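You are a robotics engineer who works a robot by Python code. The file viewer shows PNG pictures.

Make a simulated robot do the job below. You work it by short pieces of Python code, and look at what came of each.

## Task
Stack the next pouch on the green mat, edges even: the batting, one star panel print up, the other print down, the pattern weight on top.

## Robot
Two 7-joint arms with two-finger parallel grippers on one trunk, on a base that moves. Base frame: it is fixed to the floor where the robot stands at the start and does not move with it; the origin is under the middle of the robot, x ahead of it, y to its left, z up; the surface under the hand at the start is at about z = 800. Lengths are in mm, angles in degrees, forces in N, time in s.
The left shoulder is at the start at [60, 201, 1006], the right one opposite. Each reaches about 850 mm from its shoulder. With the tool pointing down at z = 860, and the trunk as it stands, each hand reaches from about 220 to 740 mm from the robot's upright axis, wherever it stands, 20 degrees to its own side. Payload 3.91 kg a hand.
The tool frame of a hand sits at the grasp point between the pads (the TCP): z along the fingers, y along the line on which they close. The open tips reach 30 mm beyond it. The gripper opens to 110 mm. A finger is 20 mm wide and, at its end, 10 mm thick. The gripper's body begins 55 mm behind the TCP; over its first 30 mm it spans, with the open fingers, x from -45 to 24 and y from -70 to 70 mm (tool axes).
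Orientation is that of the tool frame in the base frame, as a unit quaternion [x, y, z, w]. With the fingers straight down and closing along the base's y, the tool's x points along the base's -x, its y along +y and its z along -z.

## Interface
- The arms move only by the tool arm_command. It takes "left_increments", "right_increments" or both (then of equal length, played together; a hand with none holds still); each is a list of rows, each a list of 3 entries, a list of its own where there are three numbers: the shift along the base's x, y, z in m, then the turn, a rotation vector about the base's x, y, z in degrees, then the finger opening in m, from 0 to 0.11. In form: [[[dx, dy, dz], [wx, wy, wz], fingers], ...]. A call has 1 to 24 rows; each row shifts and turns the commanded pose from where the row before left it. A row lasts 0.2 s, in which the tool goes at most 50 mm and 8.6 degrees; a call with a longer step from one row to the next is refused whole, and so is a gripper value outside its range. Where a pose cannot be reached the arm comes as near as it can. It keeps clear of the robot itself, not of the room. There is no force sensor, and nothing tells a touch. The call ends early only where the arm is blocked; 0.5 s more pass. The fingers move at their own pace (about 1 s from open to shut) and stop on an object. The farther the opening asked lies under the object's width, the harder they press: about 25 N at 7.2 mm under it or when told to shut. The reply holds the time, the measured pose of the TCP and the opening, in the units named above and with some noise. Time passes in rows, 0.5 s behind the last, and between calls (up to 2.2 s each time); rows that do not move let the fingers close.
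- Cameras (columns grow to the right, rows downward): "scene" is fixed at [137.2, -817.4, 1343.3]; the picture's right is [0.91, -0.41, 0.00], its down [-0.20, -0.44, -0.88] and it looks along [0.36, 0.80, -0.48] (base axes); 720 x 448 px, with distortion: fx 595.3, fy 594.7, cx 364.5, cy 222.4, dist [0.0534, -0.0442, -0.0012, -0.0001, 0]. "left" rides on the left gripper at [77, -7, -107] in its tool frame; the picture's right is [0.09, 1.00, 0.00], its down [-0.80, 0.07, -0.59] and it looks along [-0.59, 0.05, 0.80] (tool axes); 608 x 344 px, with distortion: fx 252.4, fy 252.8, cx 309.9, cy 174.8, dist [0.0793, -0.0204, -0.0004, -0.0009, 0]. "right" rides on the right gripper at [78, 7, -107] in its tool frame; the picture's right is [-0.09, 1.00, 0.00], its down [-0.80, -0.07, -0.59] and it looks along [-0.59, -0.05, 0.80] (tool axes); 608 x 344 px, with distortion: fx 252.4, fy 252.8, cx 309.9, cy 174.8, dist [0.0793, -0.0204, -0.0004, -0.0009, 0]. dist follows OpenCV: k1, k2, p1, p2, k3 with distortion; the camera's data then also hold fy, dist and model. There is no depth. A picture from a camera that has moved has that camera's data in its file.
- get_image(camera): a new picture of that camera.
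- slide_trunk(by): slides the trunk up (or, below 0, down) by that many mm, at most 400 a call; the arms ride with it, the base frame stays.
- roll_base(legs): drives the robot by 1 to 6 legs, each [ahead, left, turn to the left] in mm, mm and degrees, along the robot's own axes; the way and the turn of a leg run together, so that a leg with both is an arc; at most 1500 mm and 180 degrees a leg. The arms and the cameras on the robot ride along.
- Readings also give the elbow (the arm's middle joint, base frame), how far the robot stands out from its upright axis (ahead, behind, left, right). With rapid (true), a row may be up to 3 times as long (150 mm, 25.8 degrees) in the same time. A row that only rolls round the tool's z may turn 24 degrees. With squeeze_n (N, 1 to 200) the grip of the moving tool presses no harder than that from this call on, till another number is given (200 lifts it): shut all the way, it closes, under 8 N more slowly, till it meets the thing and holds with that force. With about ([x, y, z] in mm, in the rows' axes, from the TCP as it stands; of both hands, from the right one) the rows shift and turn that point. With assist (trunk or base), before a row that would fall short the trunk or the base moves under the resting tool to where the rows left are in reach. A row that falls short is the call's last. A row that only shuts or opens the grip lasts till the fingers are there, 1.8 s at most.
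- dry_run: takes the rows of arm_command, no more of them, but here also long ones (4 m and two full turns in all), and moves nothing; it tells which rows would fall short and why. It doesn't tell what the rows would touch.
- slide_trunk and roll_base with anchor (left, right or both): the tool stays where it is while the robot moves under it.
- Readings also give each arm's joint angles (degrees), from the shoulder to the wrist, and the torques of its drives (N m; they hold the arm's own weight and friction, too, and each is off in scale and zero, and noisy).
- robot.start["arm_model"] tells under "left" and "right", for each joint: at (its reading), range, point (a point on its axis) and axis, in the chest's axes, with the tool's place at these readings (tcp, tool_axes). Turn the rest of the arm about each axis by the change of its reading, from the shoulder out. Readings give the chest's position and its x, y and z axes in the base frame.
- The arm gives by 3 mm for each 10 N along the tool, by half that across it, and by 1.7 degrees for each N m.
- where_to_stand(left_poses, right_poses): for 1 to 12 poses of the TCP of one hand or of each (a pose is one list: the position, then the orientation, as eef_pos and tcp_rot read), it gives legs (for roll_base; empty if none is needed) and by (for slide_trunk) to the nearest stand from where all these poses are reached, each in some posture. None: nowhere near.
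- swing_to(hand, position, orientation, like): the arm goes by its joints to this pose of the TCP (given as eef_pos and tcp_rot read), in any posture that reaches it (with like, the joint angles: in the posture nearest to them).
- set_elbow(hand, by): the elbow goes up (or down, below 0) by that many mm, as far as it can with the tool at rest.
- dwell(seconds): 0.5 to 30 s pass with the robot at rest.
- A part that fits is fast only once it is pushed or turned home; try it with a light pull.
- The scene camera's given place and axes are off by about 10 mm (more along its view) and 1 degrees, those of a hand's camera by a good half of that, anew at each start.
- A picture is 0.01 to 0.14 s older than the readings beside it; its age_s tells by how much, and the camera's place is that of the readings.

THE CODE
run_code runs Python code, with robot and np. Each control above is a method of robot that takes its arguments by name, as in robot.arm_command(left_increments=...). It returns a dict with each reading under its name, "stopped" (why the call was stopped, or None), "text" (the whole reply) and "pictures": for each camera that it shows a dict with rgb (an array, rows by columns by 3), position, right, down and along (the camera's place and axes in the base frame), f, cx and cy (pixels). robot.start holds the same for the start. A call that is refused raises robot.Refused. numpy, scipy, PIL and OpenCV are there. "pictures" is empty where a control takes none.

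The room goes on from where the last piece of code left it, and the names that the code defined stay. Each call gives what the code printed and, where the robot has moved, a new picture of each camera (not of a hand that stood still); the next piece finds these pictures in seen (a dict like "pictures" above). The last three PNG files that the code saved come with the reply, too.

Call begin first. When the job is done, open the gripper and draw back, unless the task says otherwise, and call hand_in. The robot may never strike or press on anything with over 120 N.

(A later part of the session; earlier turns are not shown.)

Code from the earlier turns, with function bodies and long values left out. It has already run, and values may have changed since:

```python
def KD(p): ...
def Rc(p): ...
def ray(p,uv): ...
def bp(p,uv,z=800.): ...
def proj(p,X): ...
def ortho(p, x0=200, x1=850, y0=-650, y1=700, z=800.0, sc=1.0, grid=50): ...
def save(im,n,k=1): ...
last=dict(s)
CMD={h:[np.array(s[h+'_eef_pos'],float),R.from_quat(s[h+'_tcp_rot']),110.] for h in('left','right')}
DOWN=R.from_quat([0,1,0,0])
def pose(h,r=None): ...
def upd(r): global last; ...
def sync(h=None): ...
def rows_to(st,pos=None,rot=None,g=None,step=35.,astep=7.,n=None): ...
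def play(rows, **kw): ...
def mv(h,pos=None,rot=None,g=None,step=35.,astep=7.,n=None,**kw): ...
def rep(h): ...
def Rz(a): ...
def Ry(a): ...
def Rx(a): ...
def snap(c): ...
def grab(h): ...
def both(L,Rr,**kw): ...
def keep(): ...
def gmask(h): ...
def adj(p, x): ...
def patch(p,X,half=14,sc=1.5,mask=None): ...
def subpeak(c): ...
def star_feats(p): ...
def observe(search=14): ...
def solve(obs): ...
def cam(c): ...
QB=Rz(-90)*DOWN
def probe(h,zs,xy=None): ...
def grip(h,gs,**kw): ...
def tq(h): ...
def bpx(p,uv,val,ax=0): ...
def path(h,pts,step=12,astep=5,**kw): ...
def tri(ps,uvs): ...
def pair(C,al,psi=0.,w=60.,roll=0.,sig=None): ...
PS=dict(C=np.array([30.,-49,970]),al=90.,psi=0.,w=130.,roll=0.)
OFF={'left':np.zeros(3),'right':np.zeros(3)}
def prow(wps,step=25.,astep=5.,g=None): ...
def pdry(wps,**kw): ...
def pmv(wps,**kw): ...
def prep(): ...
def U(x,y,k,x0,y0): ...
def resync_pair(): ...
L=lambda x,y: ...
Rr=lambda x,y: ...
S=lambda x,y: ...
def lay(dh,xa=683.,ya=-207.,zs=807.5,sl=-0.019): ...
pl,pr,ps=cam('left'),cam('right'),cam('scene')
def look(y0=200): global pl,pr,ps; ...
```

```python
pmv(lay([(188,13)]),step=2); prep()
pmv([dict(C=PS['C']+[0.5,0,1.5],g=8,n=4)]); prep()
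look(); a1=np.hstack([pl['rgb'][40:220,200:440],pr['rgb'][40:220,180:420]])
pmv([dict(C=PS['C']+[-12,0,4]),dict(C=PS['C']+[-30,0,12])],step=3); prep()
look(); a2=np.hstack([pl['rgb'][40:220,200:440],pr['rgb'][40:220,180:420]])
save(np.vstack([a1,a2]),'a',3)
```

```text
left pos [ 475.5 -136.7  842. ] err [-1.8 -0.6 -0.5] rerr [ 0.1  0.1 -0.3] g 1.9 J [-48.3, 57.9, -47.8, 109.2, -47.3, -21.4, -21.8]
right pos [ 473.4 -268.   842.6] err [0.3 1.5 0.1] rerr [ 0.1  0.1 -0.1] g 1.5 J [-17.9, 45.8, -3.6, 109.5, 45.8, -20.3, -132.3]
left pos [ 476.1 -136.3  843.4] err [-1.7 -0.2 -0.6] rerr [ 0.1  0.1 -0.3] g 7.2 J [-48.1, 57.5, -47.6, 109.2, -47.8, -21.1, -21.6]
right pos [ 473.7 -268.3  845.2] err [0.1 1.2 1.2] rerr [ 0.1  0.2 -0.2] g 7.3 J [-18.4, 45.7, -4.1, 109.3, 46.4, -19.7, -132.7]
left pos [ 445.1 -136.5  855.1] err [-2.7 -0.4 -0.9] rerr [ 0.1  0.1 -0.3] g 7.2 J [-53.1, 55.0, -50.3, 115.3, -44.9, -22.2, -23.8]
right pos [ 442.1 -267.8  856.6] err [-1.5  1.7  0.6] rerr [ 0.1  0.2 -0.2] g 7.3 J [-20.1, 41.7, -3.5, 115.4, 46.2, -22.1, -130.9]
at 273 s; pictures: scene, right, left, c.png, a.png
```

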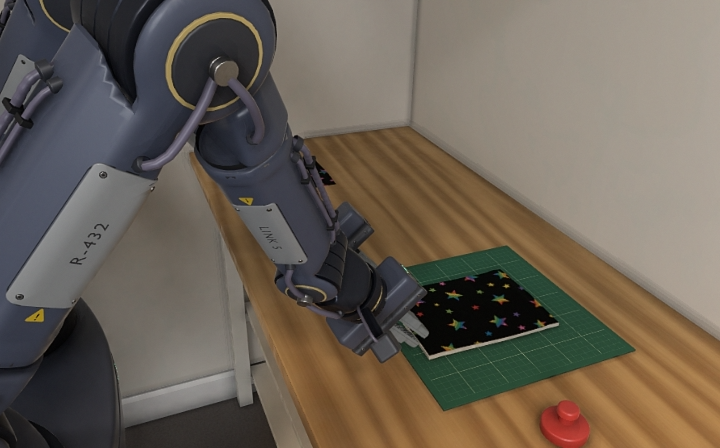

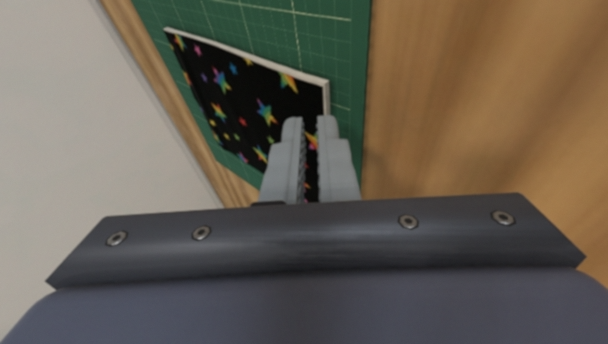

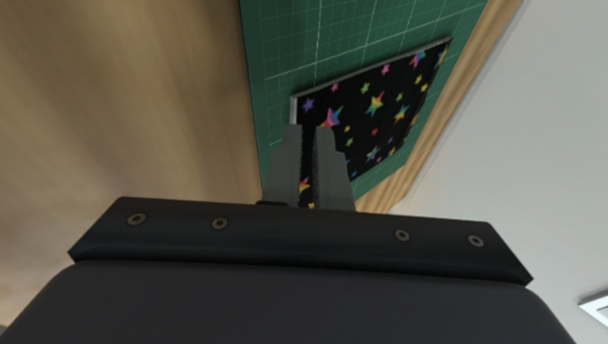

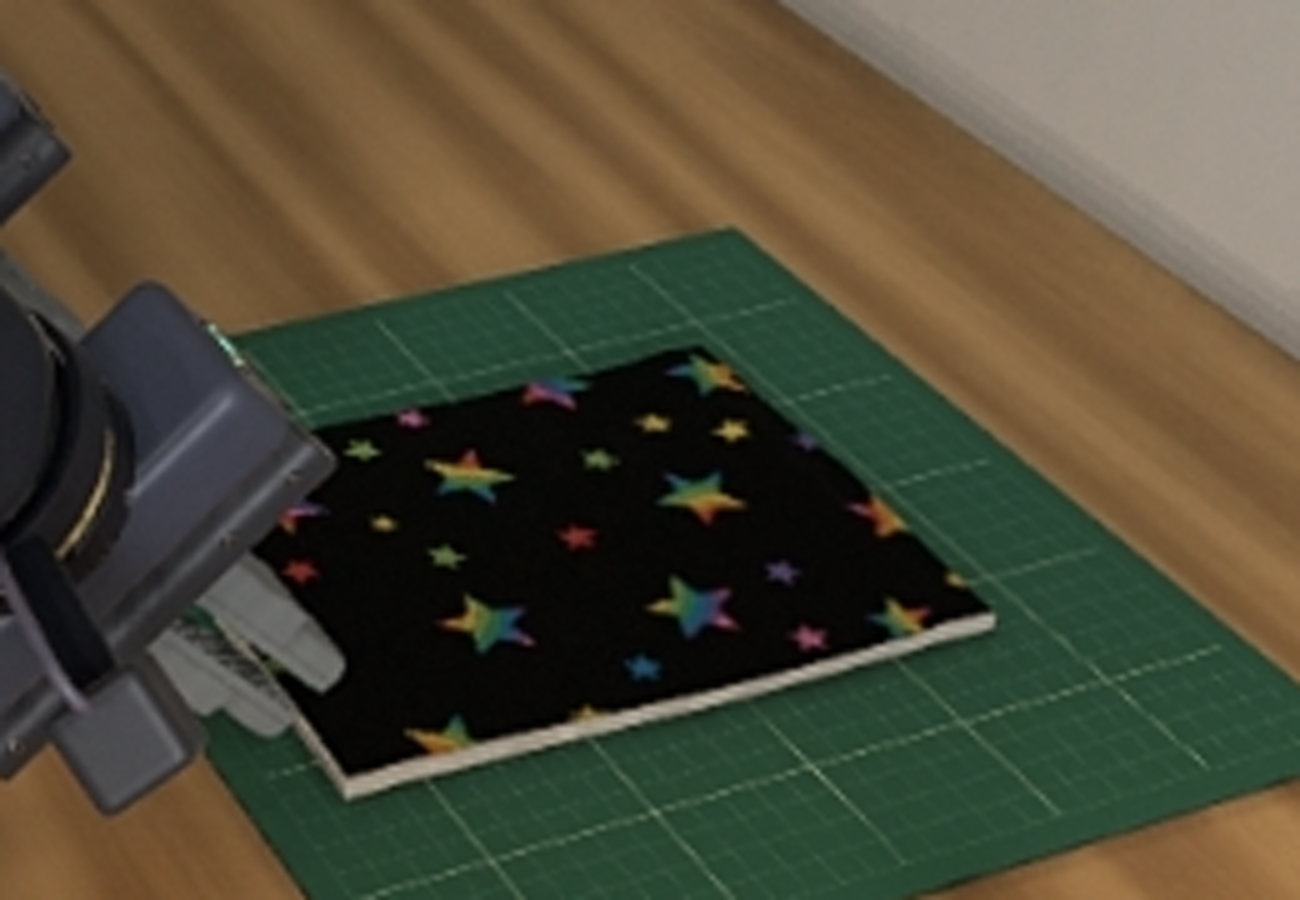

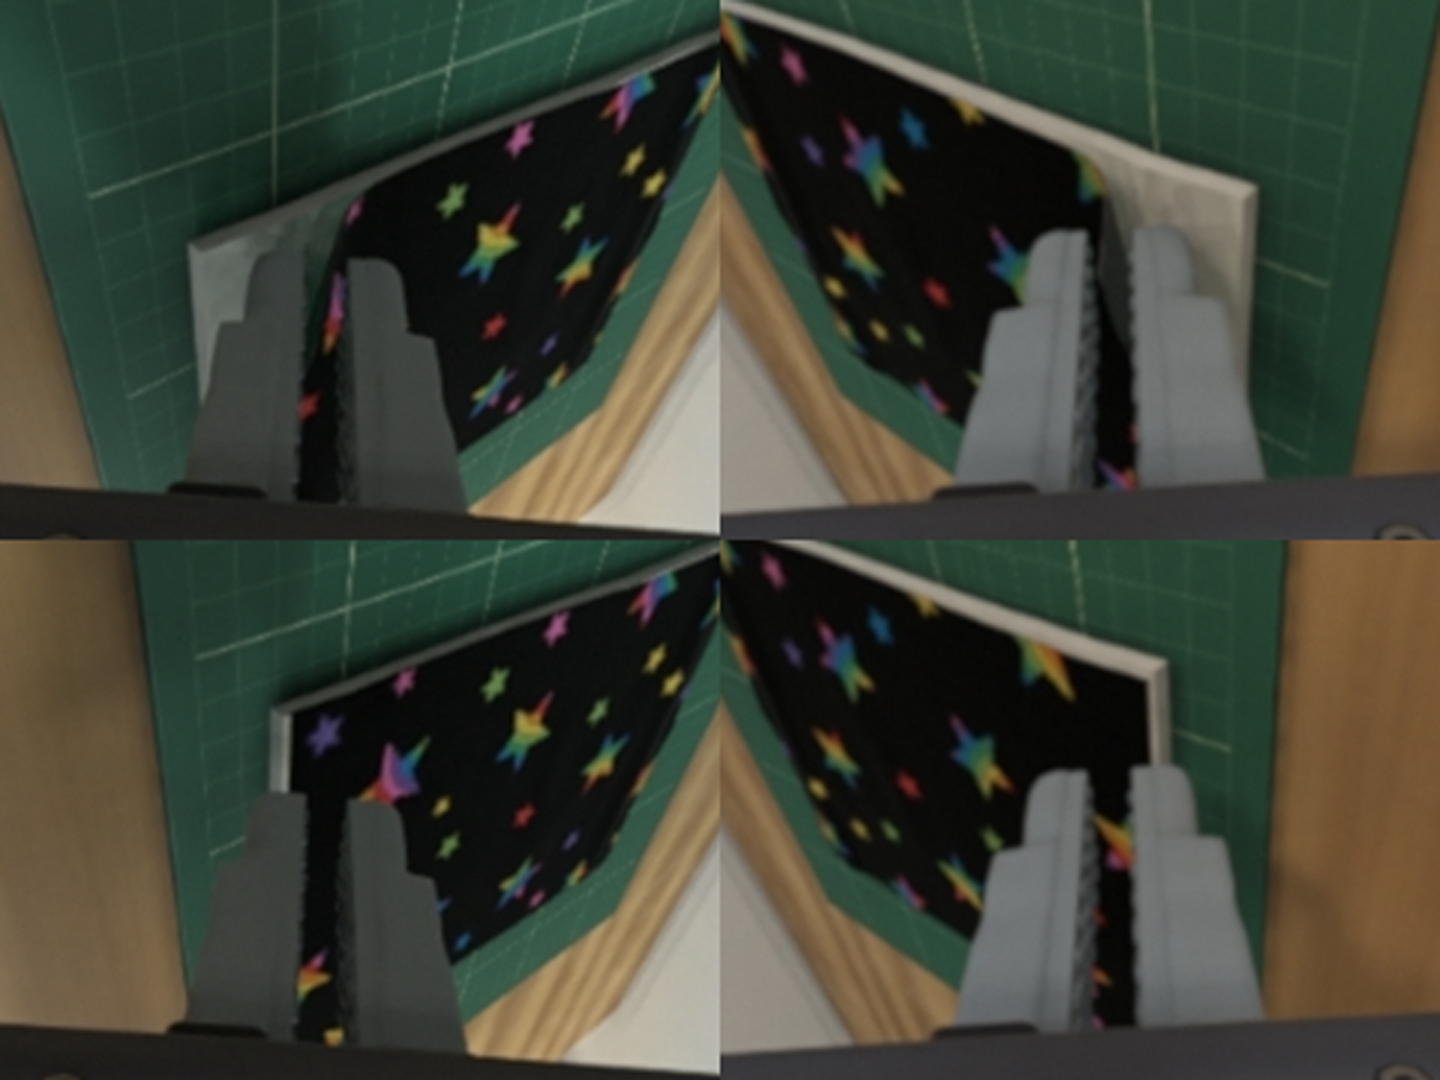

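```python
pmv([dict(C=[450,-207,880],al=50)],step=15,g=8)
pmv([dict(C=[440,-207,960],al=75,w=100),dict(C=[400,-207,980],al=90,w=140,psi=0)],g=30); prep()
save(np.hstack([ortho(cam(c),440,720,-330,-90,z=808.5,sc=2.5) for c in('left','right')]),'b')
r=upd(robot.roll_base(legs=[[80,170,0]])); print(r['robot x, y, heading']); resync_pair(); prep()
```

```text
left pos [ 398.3  -62.1 1010.7] err [-1.7 -0.3  1.2] rerr [-0.2 -0.3  0. ] g 30.2 J [1.2, 25.9, 18.9, 87.5, -18.7, 71.3, -67.4]
right pos [ 397.8 -350.9 1009.7] err [-2.2  1.3  0.2] rerr [ 0.1  0.  -0.1] g 30.3 J [-47.9, 34.3, -53.9, 87.2, 18.1, 71.5, -96.5]
[-4.8, -38.4, -0.1]
pair [479.3 -36.  980.3] 0.22 138.38880699492483 [ -1.07687815 276.77521782   0.40833817]
left pos [ 478.6  107.7 1010. ] err [0. 0. 0.] rerr [0. 0. 0.] g 30.2 J [1.2, 25.9, 18.8, 87.7, -18.8, 71.1, -67.4]
right pos [ 479.8 -179.6 1009.6] err [0. 0. 0.] rerr [0. 0. 0.] g 30.3 J [-47.8, 34.4, -53.9, 87.2, 18.1, 71.4, -96.6]
at 280 s; pictures: scene, right, left, b.png
```

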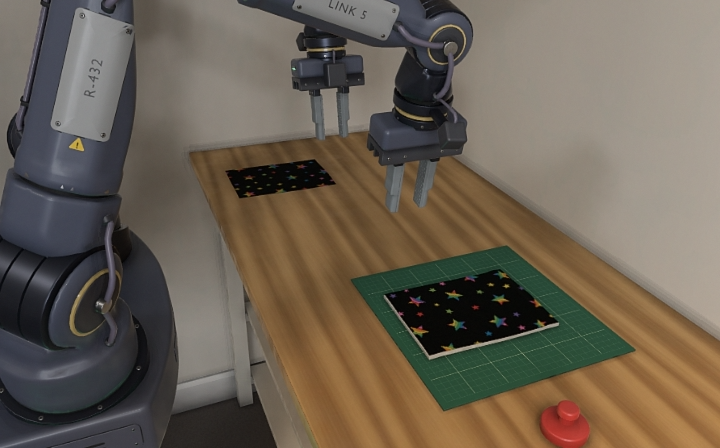

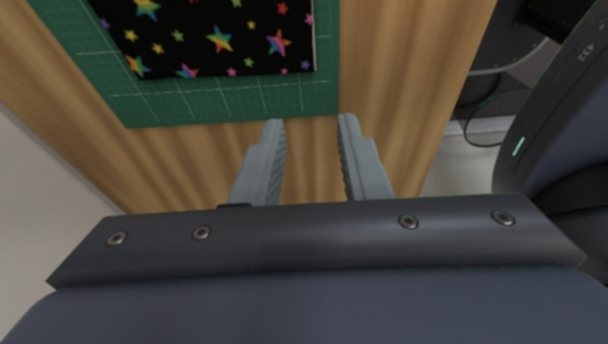

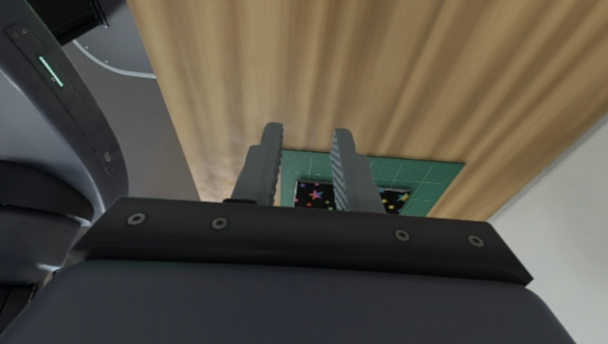

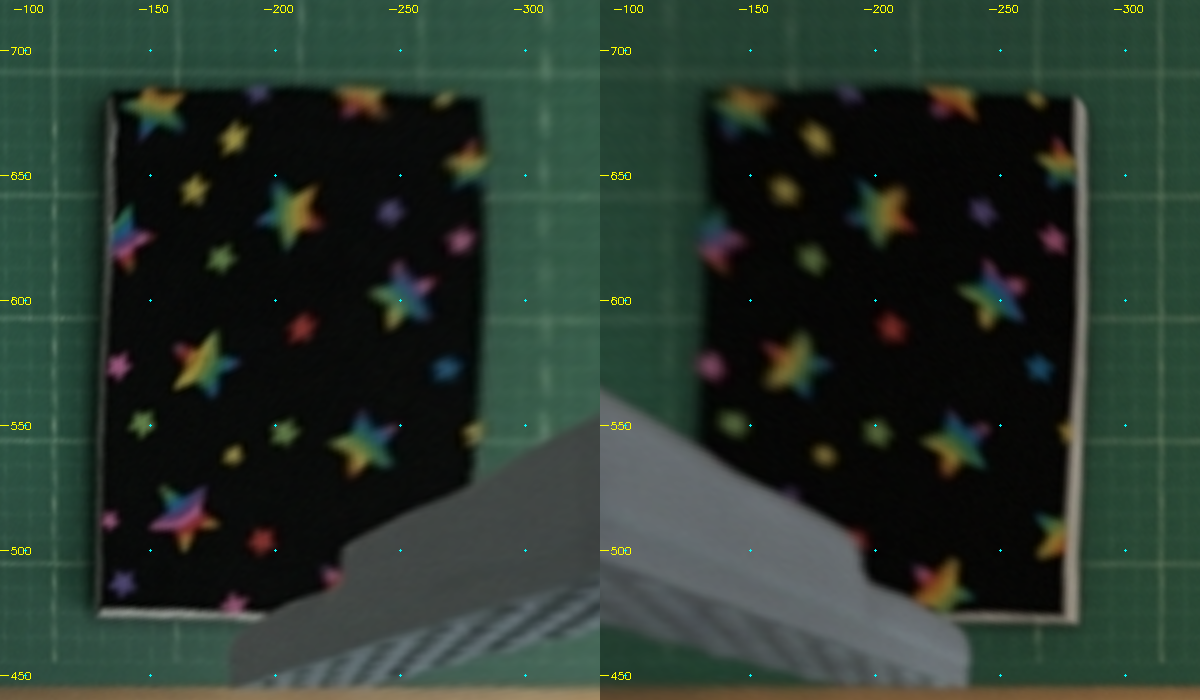

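```python
both(([453,307,880],QB,110),([430,-230,1020],Rz(90)*DOWN,30))
save(ortho(cam('left'),320,600,180,460,z=800.5,sc=2.5),'a')
probe('left',[850,838,833,831.5,830.5,829.7])
```

```text
850 [-1.5 -0.1 -0.1] [-0.2 -0.1 -0.2] [-4.29, -15.06, 2.48, -4.11, -0.06, 0.03, 0.0] 110.1
838 [-1.5  0.1 -0.7] [-0.2 -0.1 -0.2] [-4.1, -14.91, 2.18, -3.56, -0.15, -0.09, 0.04] 110.1
833 [0.6 1.4 0. ] [-0.2 -0.1 -0.2] [-4.29, -15.13, 2.23, -3.45, -0.14, -0.05, 0.03] 110.1
831.5 [-1.4 -0.8  0.6] [-0.2 -0.1 -0.2] [-4.69, -14.64, 2.11, -3.85, -0.16, -0.11, 0.06] 110.1
830.5 [-0.9  0.7  0.5] [-0.2  0.  -0.2] [-4.59, -13.95, 1.96, -3.88, -0.17, -0.02, 0.04] 110.1
829.7 [-0.8  0.4  1.2] [-0.2  0.  -0.2] [-4.48, -14.04, 2.28, -3.4, -0.04, -0.18, 0.02] 110.1
at 286 s; pictures: scene, right, left, a.png
```

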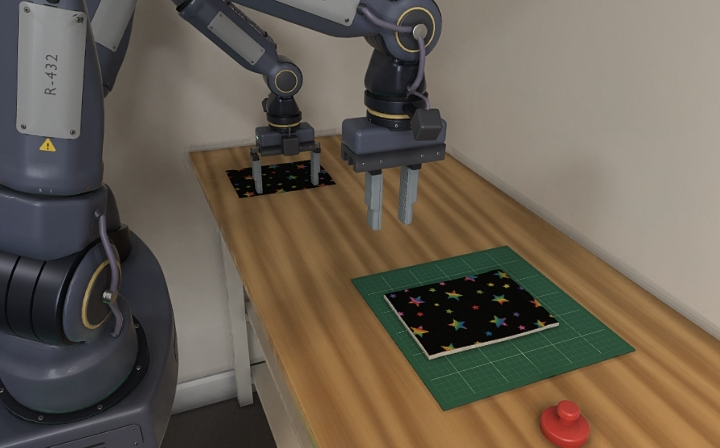

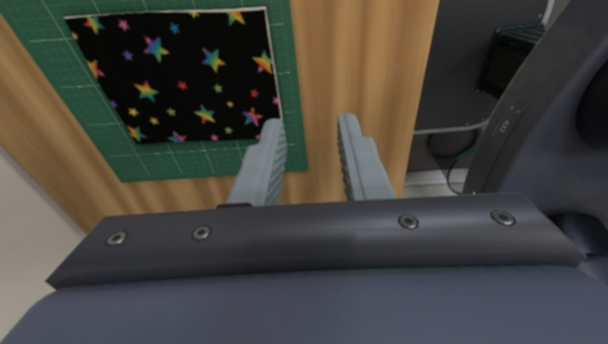

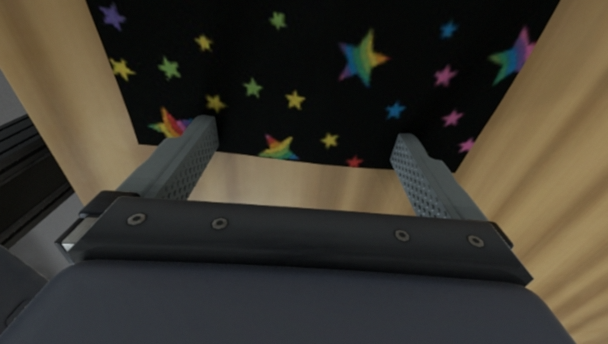

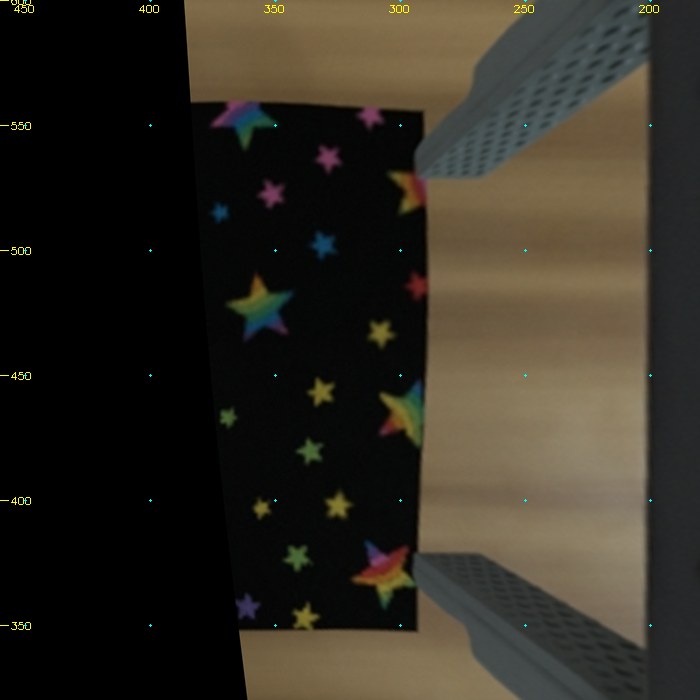

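```python
probe('left',[829.0])
mv('left',CMD['left'][0]+[0,-70,0],step=5); tq('left')
save(ortho(cam('scene'),260,620,0,480,z=800.5,sc=2),'b')
```

```text
829.0 [-0.7  0.3  1.9] [-0.2  0.  -0.2] [-4.63, -12.28, 2.11, -3.34, -0.02, -0.29, 0.06] 110.1
left [452.5, 236.8, 829.7] [-4.38, -12.75, 2.29, -2.48, 0.09, -0.19, 0.06] 110.1
at 290 s; pictures: scene, left, b.png
```

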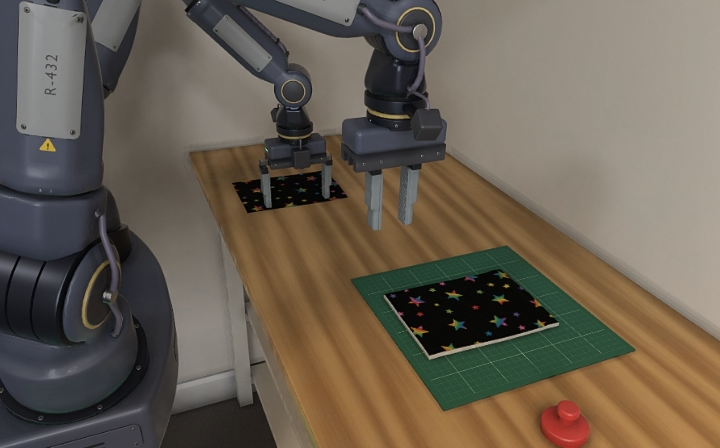

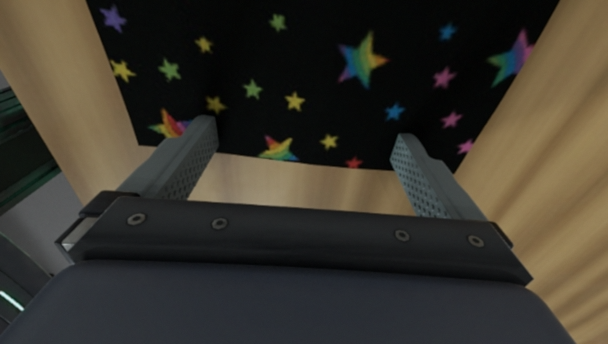

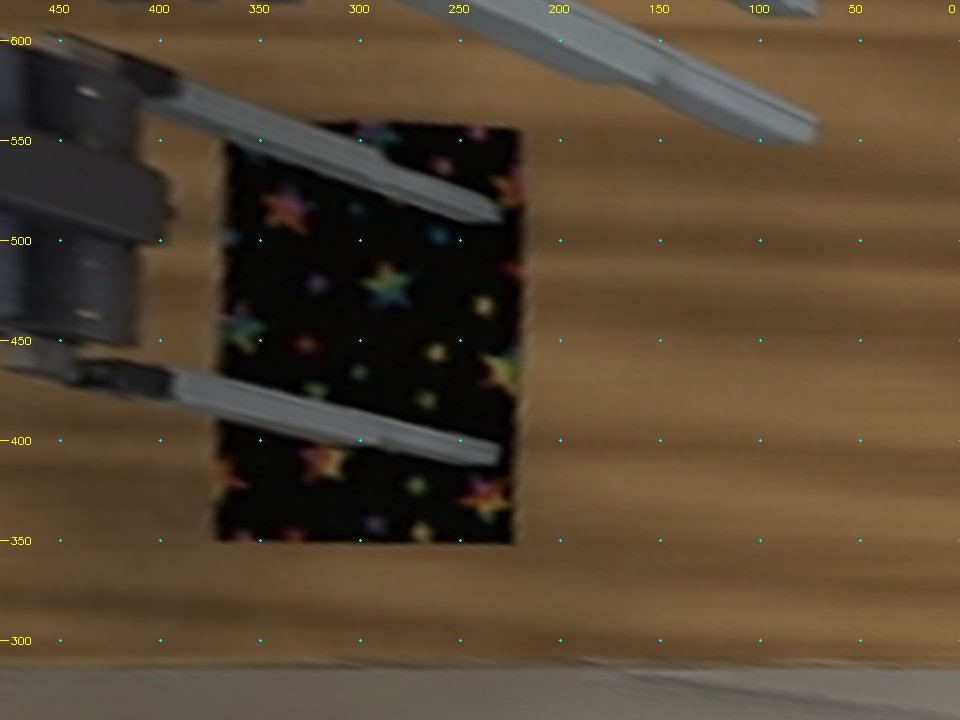

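```python
mv('left',CMD['left'][0]+[0,-90,0],step=6); tq('left')
mv('left',CMD['left'][0]+[0,-96,0],Rz(0.8)*QB,step=6); tq('left')
mv('left',CMD['left'][0]+[0,0,50],step=12)
mv('left',[383,110,890],DOWN,100)
save(ortho(cam('left'),280,500,0,230,z=800.5,sc=3),'a')
save(ortho(cam('scene'),260,620,-80,300,z=800.5,sc=2),'b')
```

```text
left [452.2, 147.5, 830.8] [-4.63, -11.87, 2.39, -2.83, 0.08, -0.28, 0.07] 110.1
left [453.4, 49.3, 832.0] [-4.5, -12.96, 2.29, -2.92, 0.09, -0.2, 0.03] 110.1
at 302 s; pictures: scene, left, a.png, b.png
```

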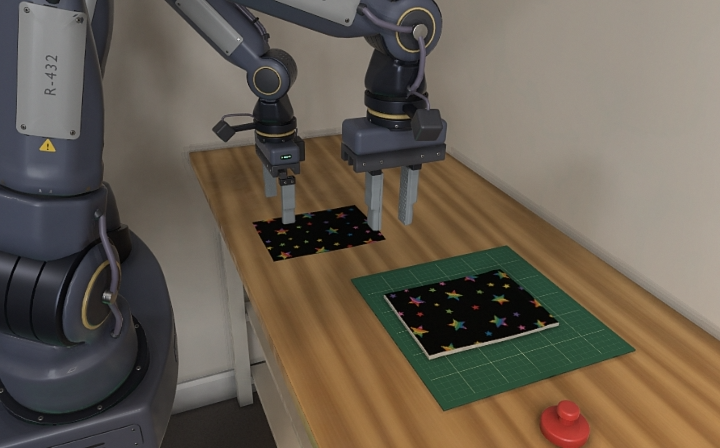

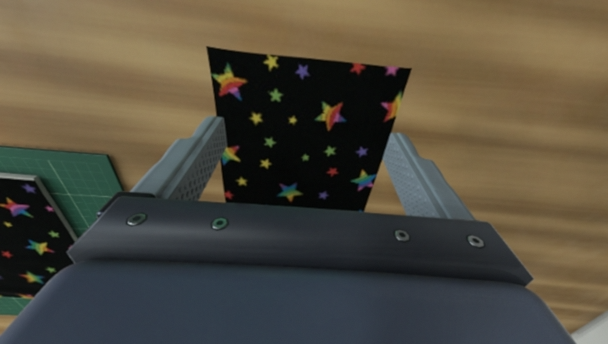

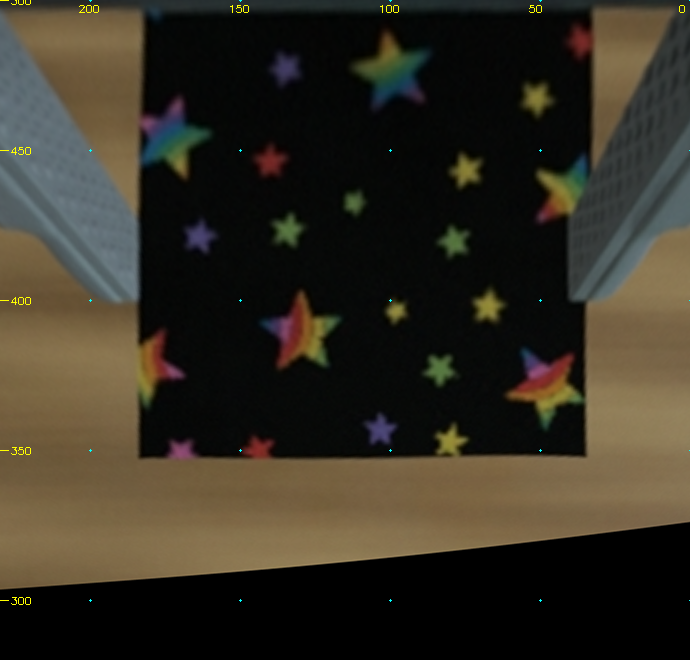

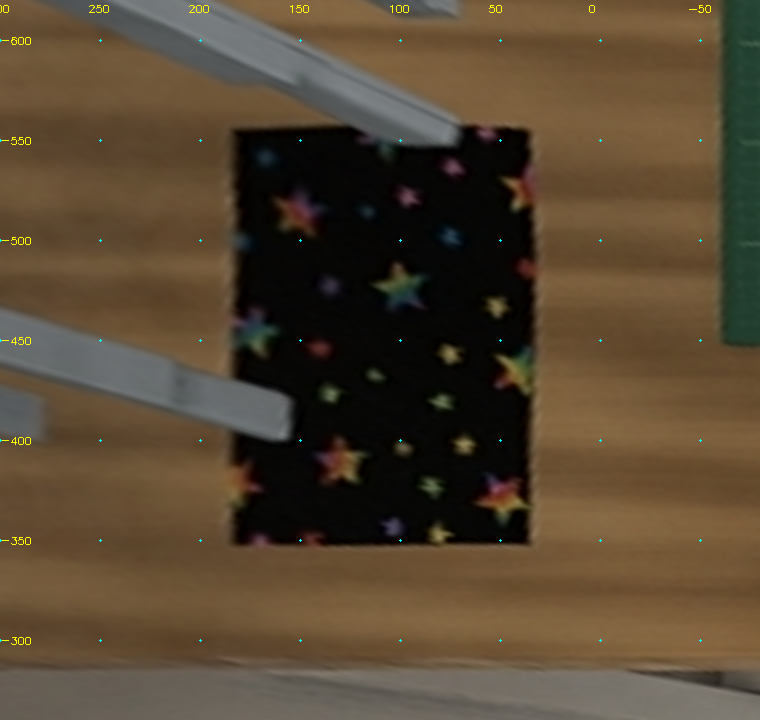

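```python
def touch(h,zc,press=1.7):
    # go to 6 mm above contact height zc (as measured), learn the offset, then press lightly
    p=CMD[h][0].copy(); p[2]=zc+12; mv(h,p,step=10)
    es=[]
    for z in(zc+6,zc+4.5,zc+3):
        p=CMD[h][0].copy(); p[2]=z; mv(h,p,step=5); es.append(pose(h)[0][2]-z)
    e=float(np.mean(es)); t0=last[h+'_joint torques'][1]
    probe(h,[round(zc-e-0.5,1),round(zc-e-press,1)]); print('offset',e,'dT',last[h+'_joint torques'][1]-t0)
mv('left',[383,109.3,870],DOWN,100)
touch('left',830.8)
mv('left',CMD['left'][0]+[-76,0,0],step=4); tq('left')
mv('left',CMD['left'][0]+[0,0,40],step=10)
save(ortho(cam('left'),220,430,0,230,z=800.5,sc=3),'a')
```

```text
831.1 [ 0.1 -1.8 -0.4] [-0.  -0.  -0.1] [-4.04, -9.22, 1.12, -2.18, -0.02, -0.08, 0.04] 100.0
829.9 [ 0.2 -1.6  0.8] [-0.  -0.  -0.1] [-2.96, -9.84, 1.03, -2.67, 0.01, 0.03, -0.02] 100.0
offset -0.8333333333332575 dT 1.6300000000000008
left [307.7, 108.0, 831.0] [-2.65, -6.51, 0.48, -0.43, 0.07, 0.26, 0.02] 100.0
at 312 s; pictures: scene, left, a.png
```

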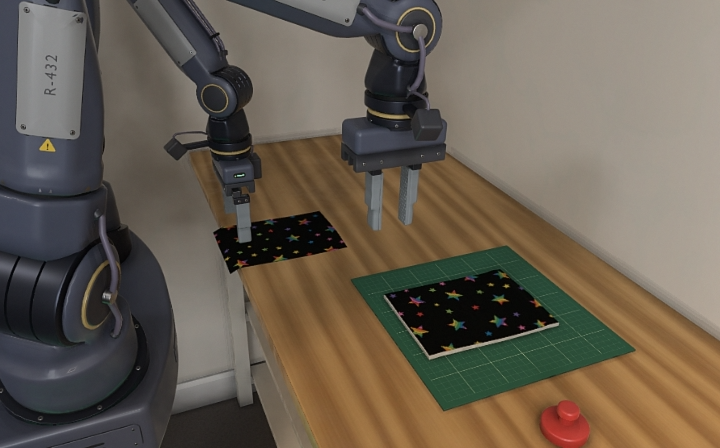

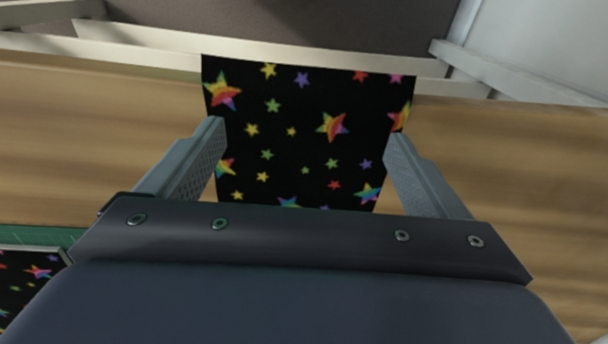

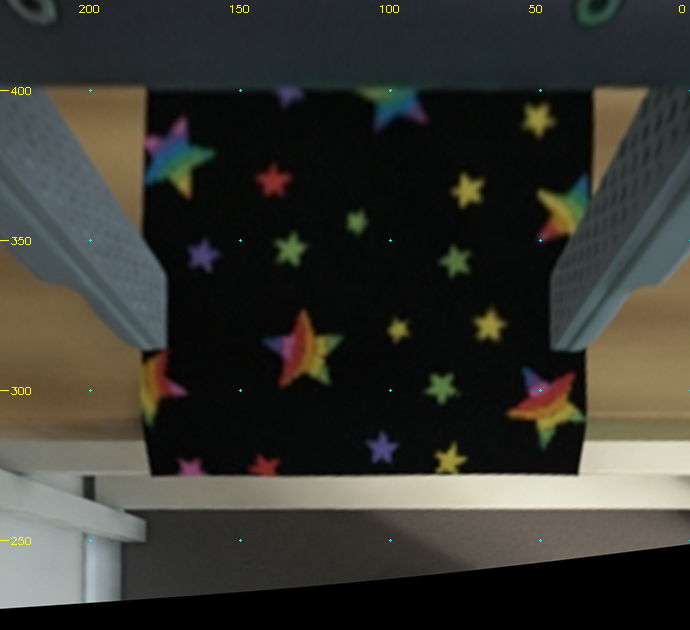

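```python
mv('left',[380,130,980],DOWN,30)
T=pair([420,-20,970],90,w=130)
both((*T['left'],30),(*T['right'],30)); PS.update(C=np.array([420,-20,970.]),al=90.,psi=0.,w=130.)
pmv([dict(C=[380,60,990],w=62)]); prep()
pdry([dict(C=[310,80,995]),dict(C=[390,80,955],al=100),dict(C=[460,80,880],al=112),dict(C=[497,80,815],al=122)],step=25,astep=6)
```

```text
left pos [ 378.8  128.1 1018.2] err [-1.2  0.9 -1.3] rerr [ 0.  -0.1 -0.1] g 29.9 J [-13.4, 8.4, 0.1, 106.9, -10.8, 67.3, -72.1]
right pos [ 379.2   -7.  1021.1] err [-0.8  0.2  1.6] rerr [ 0.1  0.  -0.1] g 30.3 J [-74.9, 35.5, -52.2, 96.2, 20.2, 66.5, -71.7]
15 every row is in reach
at 318 s; pictures: scene, right, left
```

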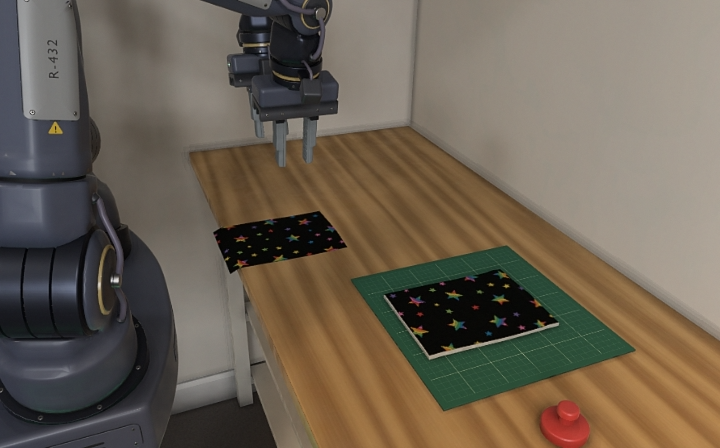

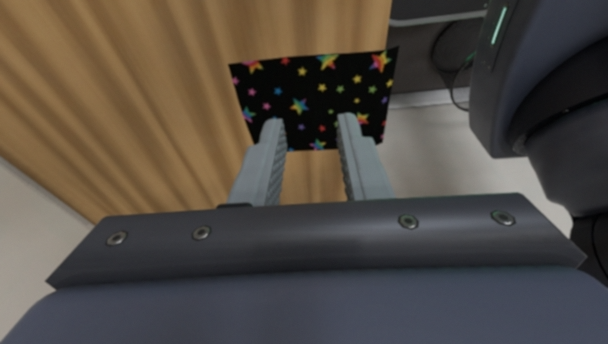

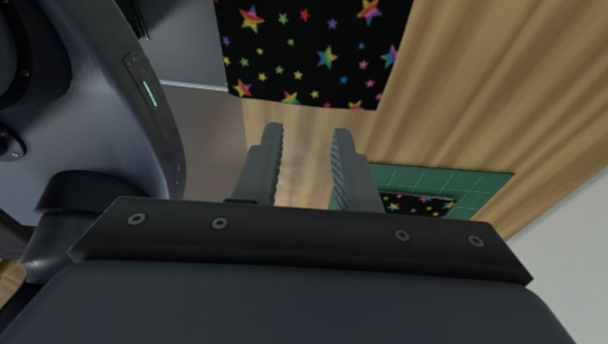

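```python
def roll_pair(legs):
    b0=np.array(last['robot x, y, heading']); m0={h:pose(h) for h in CMD}
    r=upd(robot.roll_base(legs=legs)); print(r['robot x, y, heading'])
    m1={h:pose(h) for h in CMD}
    d=np.mean([m1[h][0]-m0[h][0] for h in CMD],0); d[2]=0
    a=float(np.mean([(m1[h][1]*m0[h][1].inv()).as_rotvec(degrees=True)[2] for h in CMD]))
    c=PS['C'].copy()
    for h in CMD:
        CMD[h][0]=c+d+Rz(a).apply(CMD[h][0]-c); CMD[h][1]=Rz(a)*CMD[h][1]
    PS['C']=c+d; PS['psi']+=a; print(PS); prep()
roll_pair([[-355,0,0]])
pdry([dict(C=[180,108,930],al=50,psi=0),dict(C=[245,108.7,797],al=20)],step=25,astep=6)
```

```text
[-362.8, -35.3, -0.0]
{'C': array([ 25.4 ,  59.55, 990.  ]), 'al': 90.0, 'psi': -0.03685270160298017, 'w': 62, 'roll': 0.0}
left pos [  25.   127.7 1017.8] err [-0.4  0.9 -1.7] rerr [ 0.  -0.1 -0. ] g 29.9 J [-13.4, 8.5, 0.1, 106.8, -10.8, 67.3, -72.1]
right pos [  23.8   -7.5 1019.9] err [-1.6  0.2  0.4] rerr [ 0.1  0.1 -0.1] g 30.3 J [-74.9, 35.6, -52.2, 96.1, 20.3, 66.5, -71.7]
13 every row is in reach
at 321 s; pictures: scene, right, left
```

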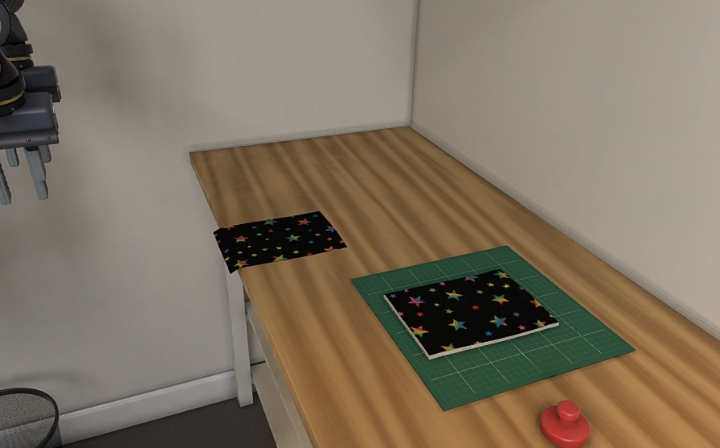

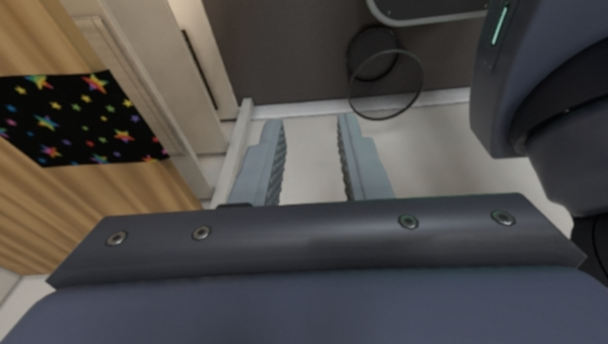

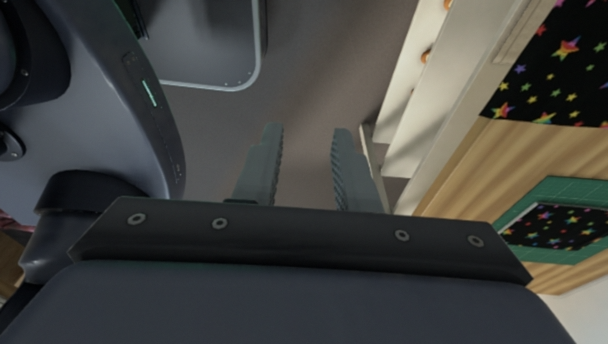

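```python
pmv([dict(C=[180,108,930],al=50,psi=0),dict(C=[235,108.7,840],al=28)],step=18,astep=4); prep()
pmv([dict(C=[250,108.7,798],al=20)],step=12,astep=3); prep()
def gview():
    global pl,pr,ps
    pl,pr,ps=cam('left'),cam('right'),cam('scene')
    save(np.hstack([pl['rgb'][0:220,200:420],pr['rgb'][0:220,200:420]]),'a',3)
    save(ps['rgb'][170:320,80:380],'b',4)
gview()
```

```text
left pos [207.  175.1 851.8] err [-1.9 -0.8 -2.1] rerr [-0.2  0.   0.2] g 29.9 J [-4.0, 43.1, -17.9, 117.9, -20.6, -43.8, -86.1]
right pos [206.6  42.4 853.8] err [-2.3  0.9 -0.1] rerr [-0.  -0.1  0.1] g 30.3 J [-63.9, 72.4, -41.4, 101.7, 25.5, -27.0, -72.1]
left pos [220.6 176.1 806.4] err [-1.6  0.2 -1.7] rerr [-0.  -0.2  0.2] g 29.9 J [0.2, 56.0, -17.4, 113.5, -19.8, -61.1, -88.8]
right pos [220.1  42.3 808.1] err [-2.1  0.8 -0. ] rerr [0.1 0.1 0.1] g 30.3 J [-61.3, 84.0, -40.4, 97.6, 30.4, -39.9, -70.7]
at 326 s; pictures: scene, right, left, a.png, b.png
```

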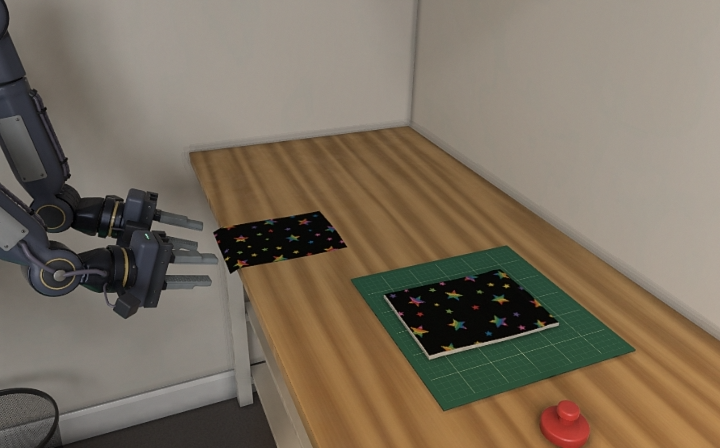

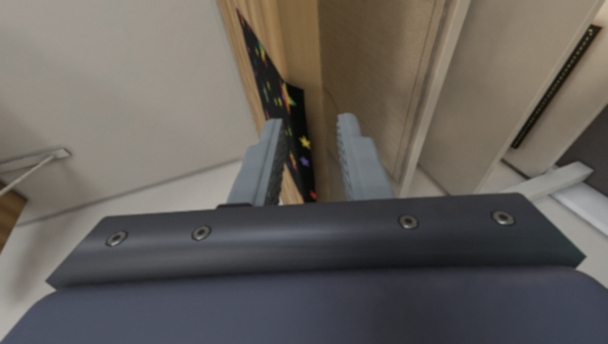

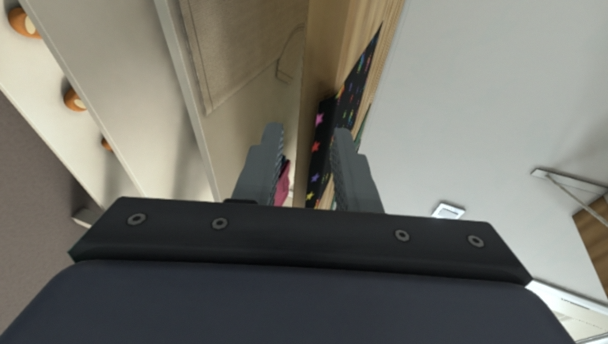

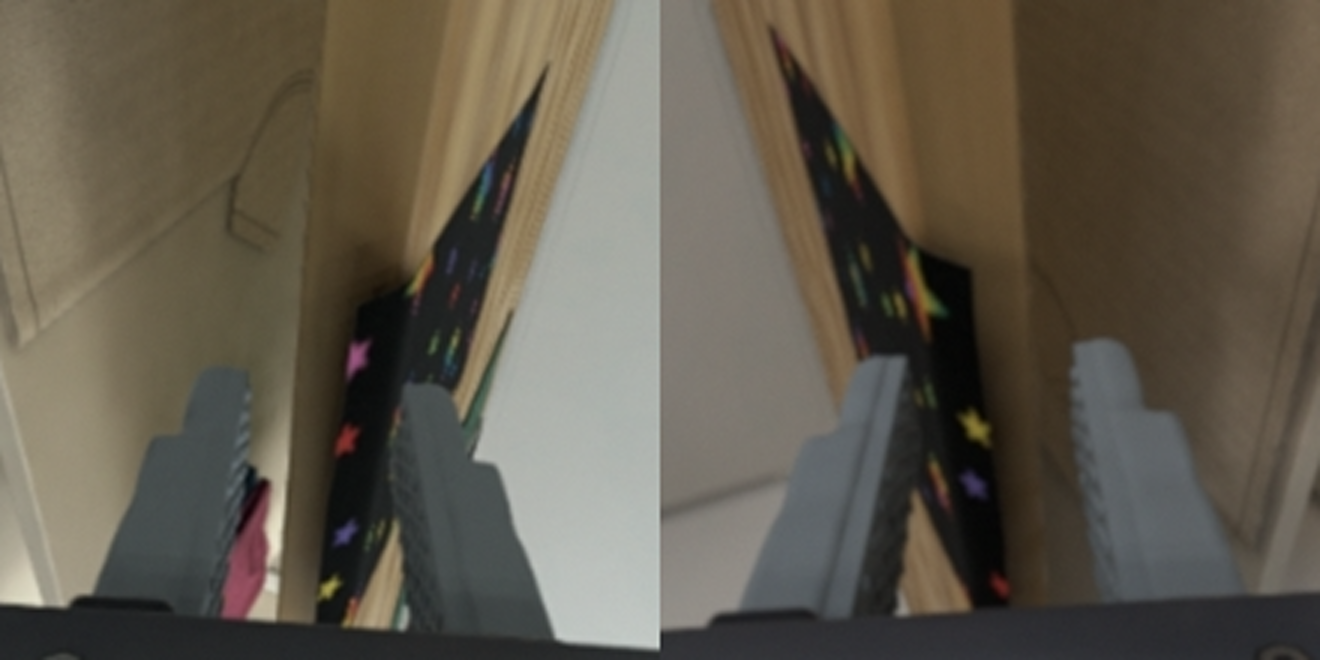

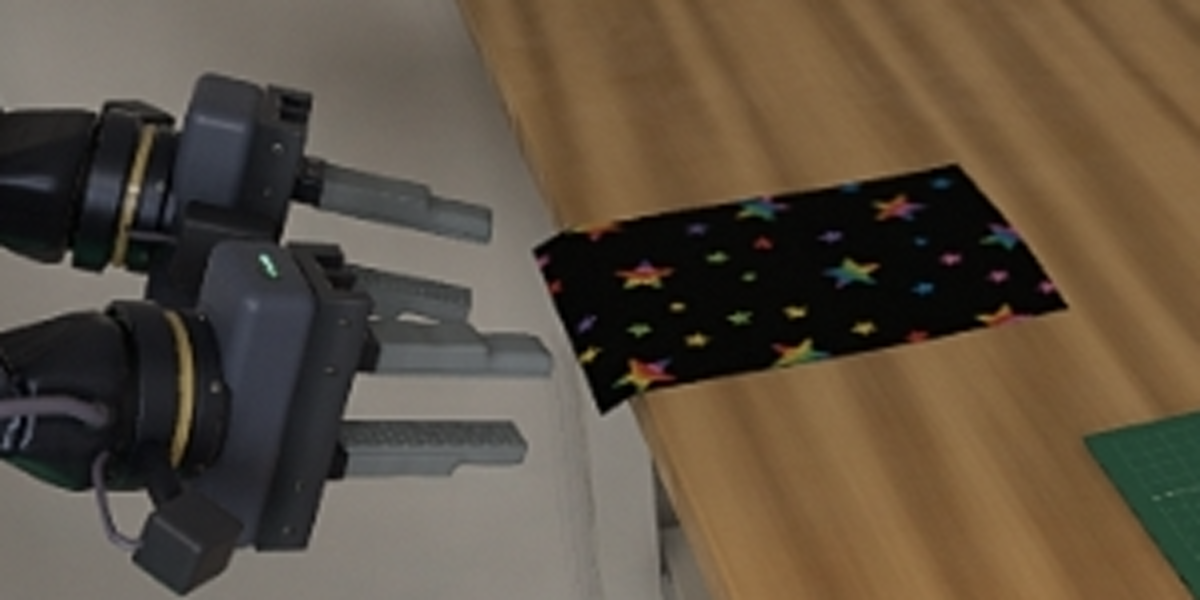

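```python
print('nearL',tri([pl,ps],[U(358,307,3,200,0),U(532,249,4,80,170)]))
print('nearR',tri([pr,ps],[U(973-660,269,3,200,0),U(603,414,4,80,170)]))
OFF['left']=np.array([1.5,0,1.3]); OFF['right']=np.array([1.6,-0.8,0])
def tips():
    t={h:pose(h)[0]+pose(h)[1].apply([0,0,30]) for h in CMD}
    print('tips',t['left'].round(1),t['right'].round(1),'gap',round(float(np.linalg.norm(t['left']-t['right'])),1),'g',last['left_grip_width'],last['right_grip_width'])
pmv([dict(C=[286,108.7,797],al=20)],step=6); tips()
pmv([dict(C=[289.5,108.7,800],al=10)],step=4,astep=3); tips()
pmv([dict(C=[288.5,108.7,814],al=10)],step=3); tips(); gview()
```

```text
nearL (array([274.1, 182.4, 794.3]), [0.1, 0.1])
nearR (array([275.8,  36.7, 791.7]), [1.0, 1.0])
tips [285.8 170.8 798.7] [285.9  46.4 797.3] gap 124.5 g 29.9 30.3
tips [288.9 170.8 800.3] [289.9  46.2 800.6] gap 124.6 g 29.9 30.3
tips [288.7 170.1 813.9] [288.   46.5 815. ] gap 123.6 g 29.9 30.3
at 330 s; pictures: scene, right, left, a.png, b.png
```

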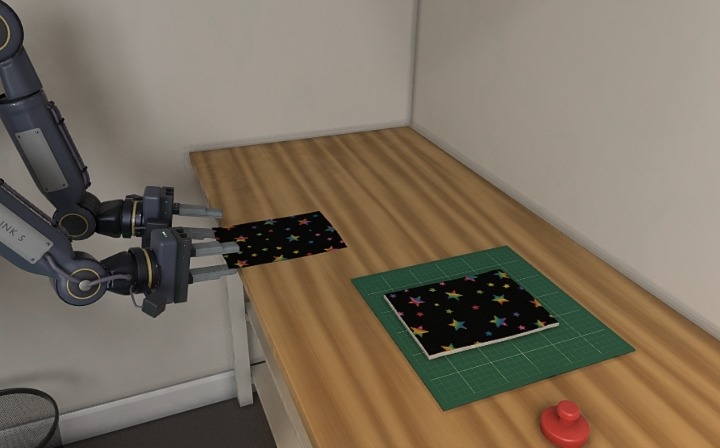

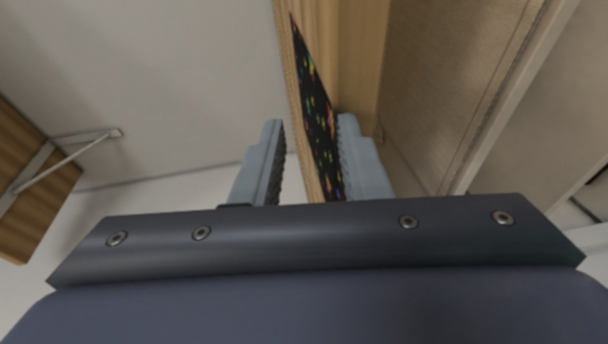

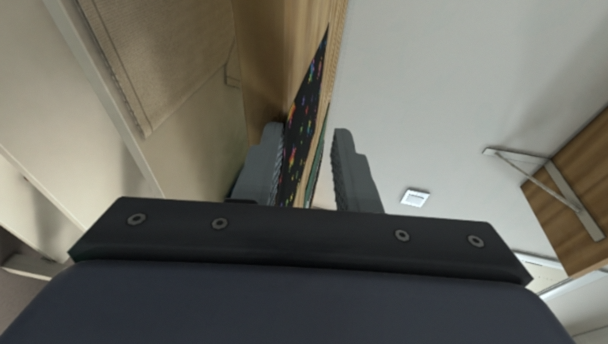

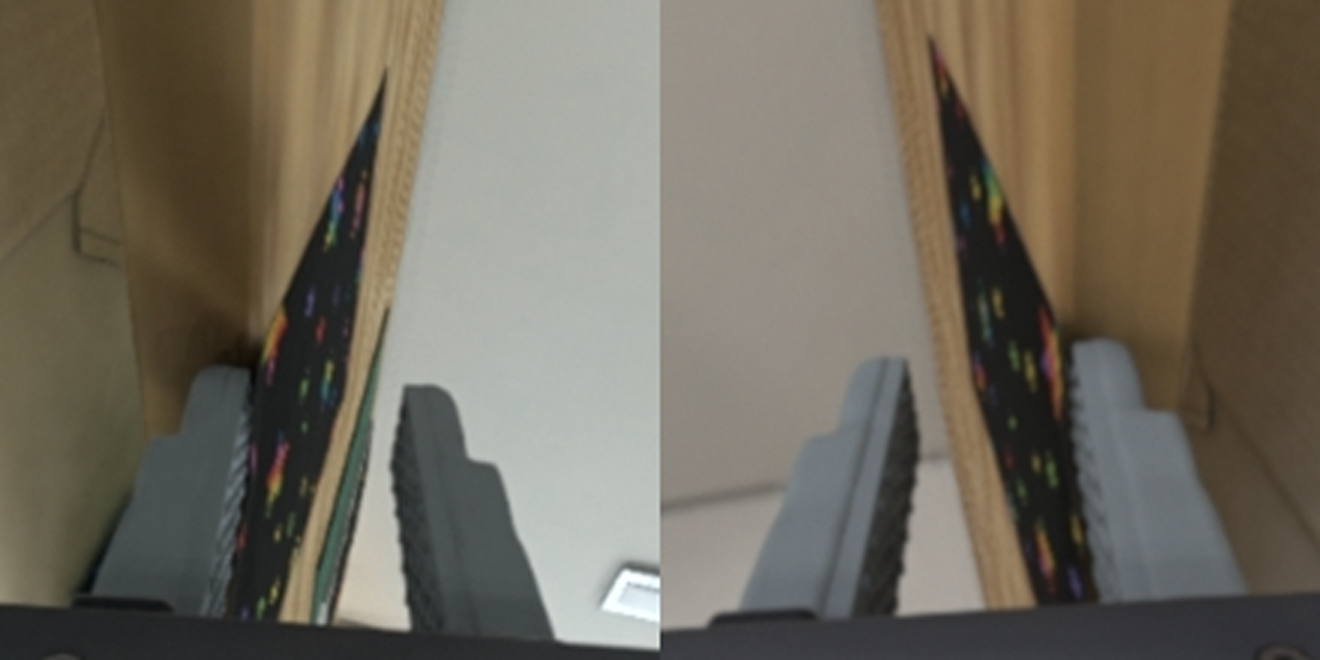

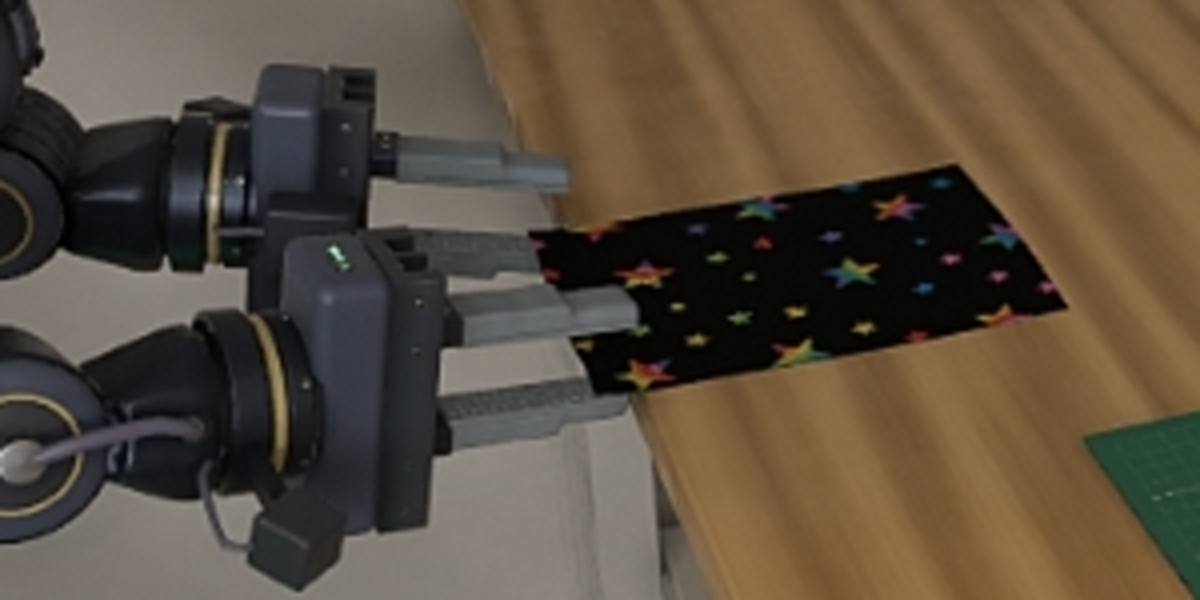

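```python
def close_and_lift(y):
    pmv([dict(C=[288,y,808],g=18,n=2)])
    pmv([dict(C=[287.5,y,803],g=7,n=2)])
    pmv([dict(C=[287.5,y,801.5],g=0,n=2)]); tips()
    pmv([dict(C=[292,y,830],al=15,w=61.2)],step=6); tips()
    assert last['left_grip_width']>0.7 and last['right_grip_width']>0.7
    pmv([dict(C=[298,y,860],al=25),dict(C=[310,y,900],al=35)],step=10,astep=3); tips()
    pmv([dict(C=[330,y,960],al=45),dict(C=[345,y,1025],al=48,psi=0)],step=10,astep=3); tips(); prep()
close_and_lift(108.7)
```

```text
tips [287.  170.4 802.9] [288.1  45.7 803.1] gap 124.7 g 1.3 1.5
tips [290.3 169.1 830.3] [291.6  45.4 831.5] gap 123.8 g 1.3 1.5
tips [311.5 169.1 900.1] [309.   46.8 901.3] gap 122.3 g 1.3 1.5
tips [ 344.4  168.8 1025.2] [ 344.2   47.3 1026.5] gap 121.5 g 1.3 1.5
left pos [ 324.5  173.9 1047.1] err [-2.2 -1.2 -1.2] rerr [ 0.1 -0.2  0.1] g 1.3 J [5.7, 34.4, 14.3, 72.1, -27.3, 35.1, -81.4]
right pos [ 324.5   42.  1048.5] err [-2.3  0.5  1.5] rerr [0.1 0.2 0.1] g 1.5 J [-49.1, 60.1, -44.0, 54.7, 16.1, 39.5, -75.4]
at 341 s; pictures: scene, right, left
```

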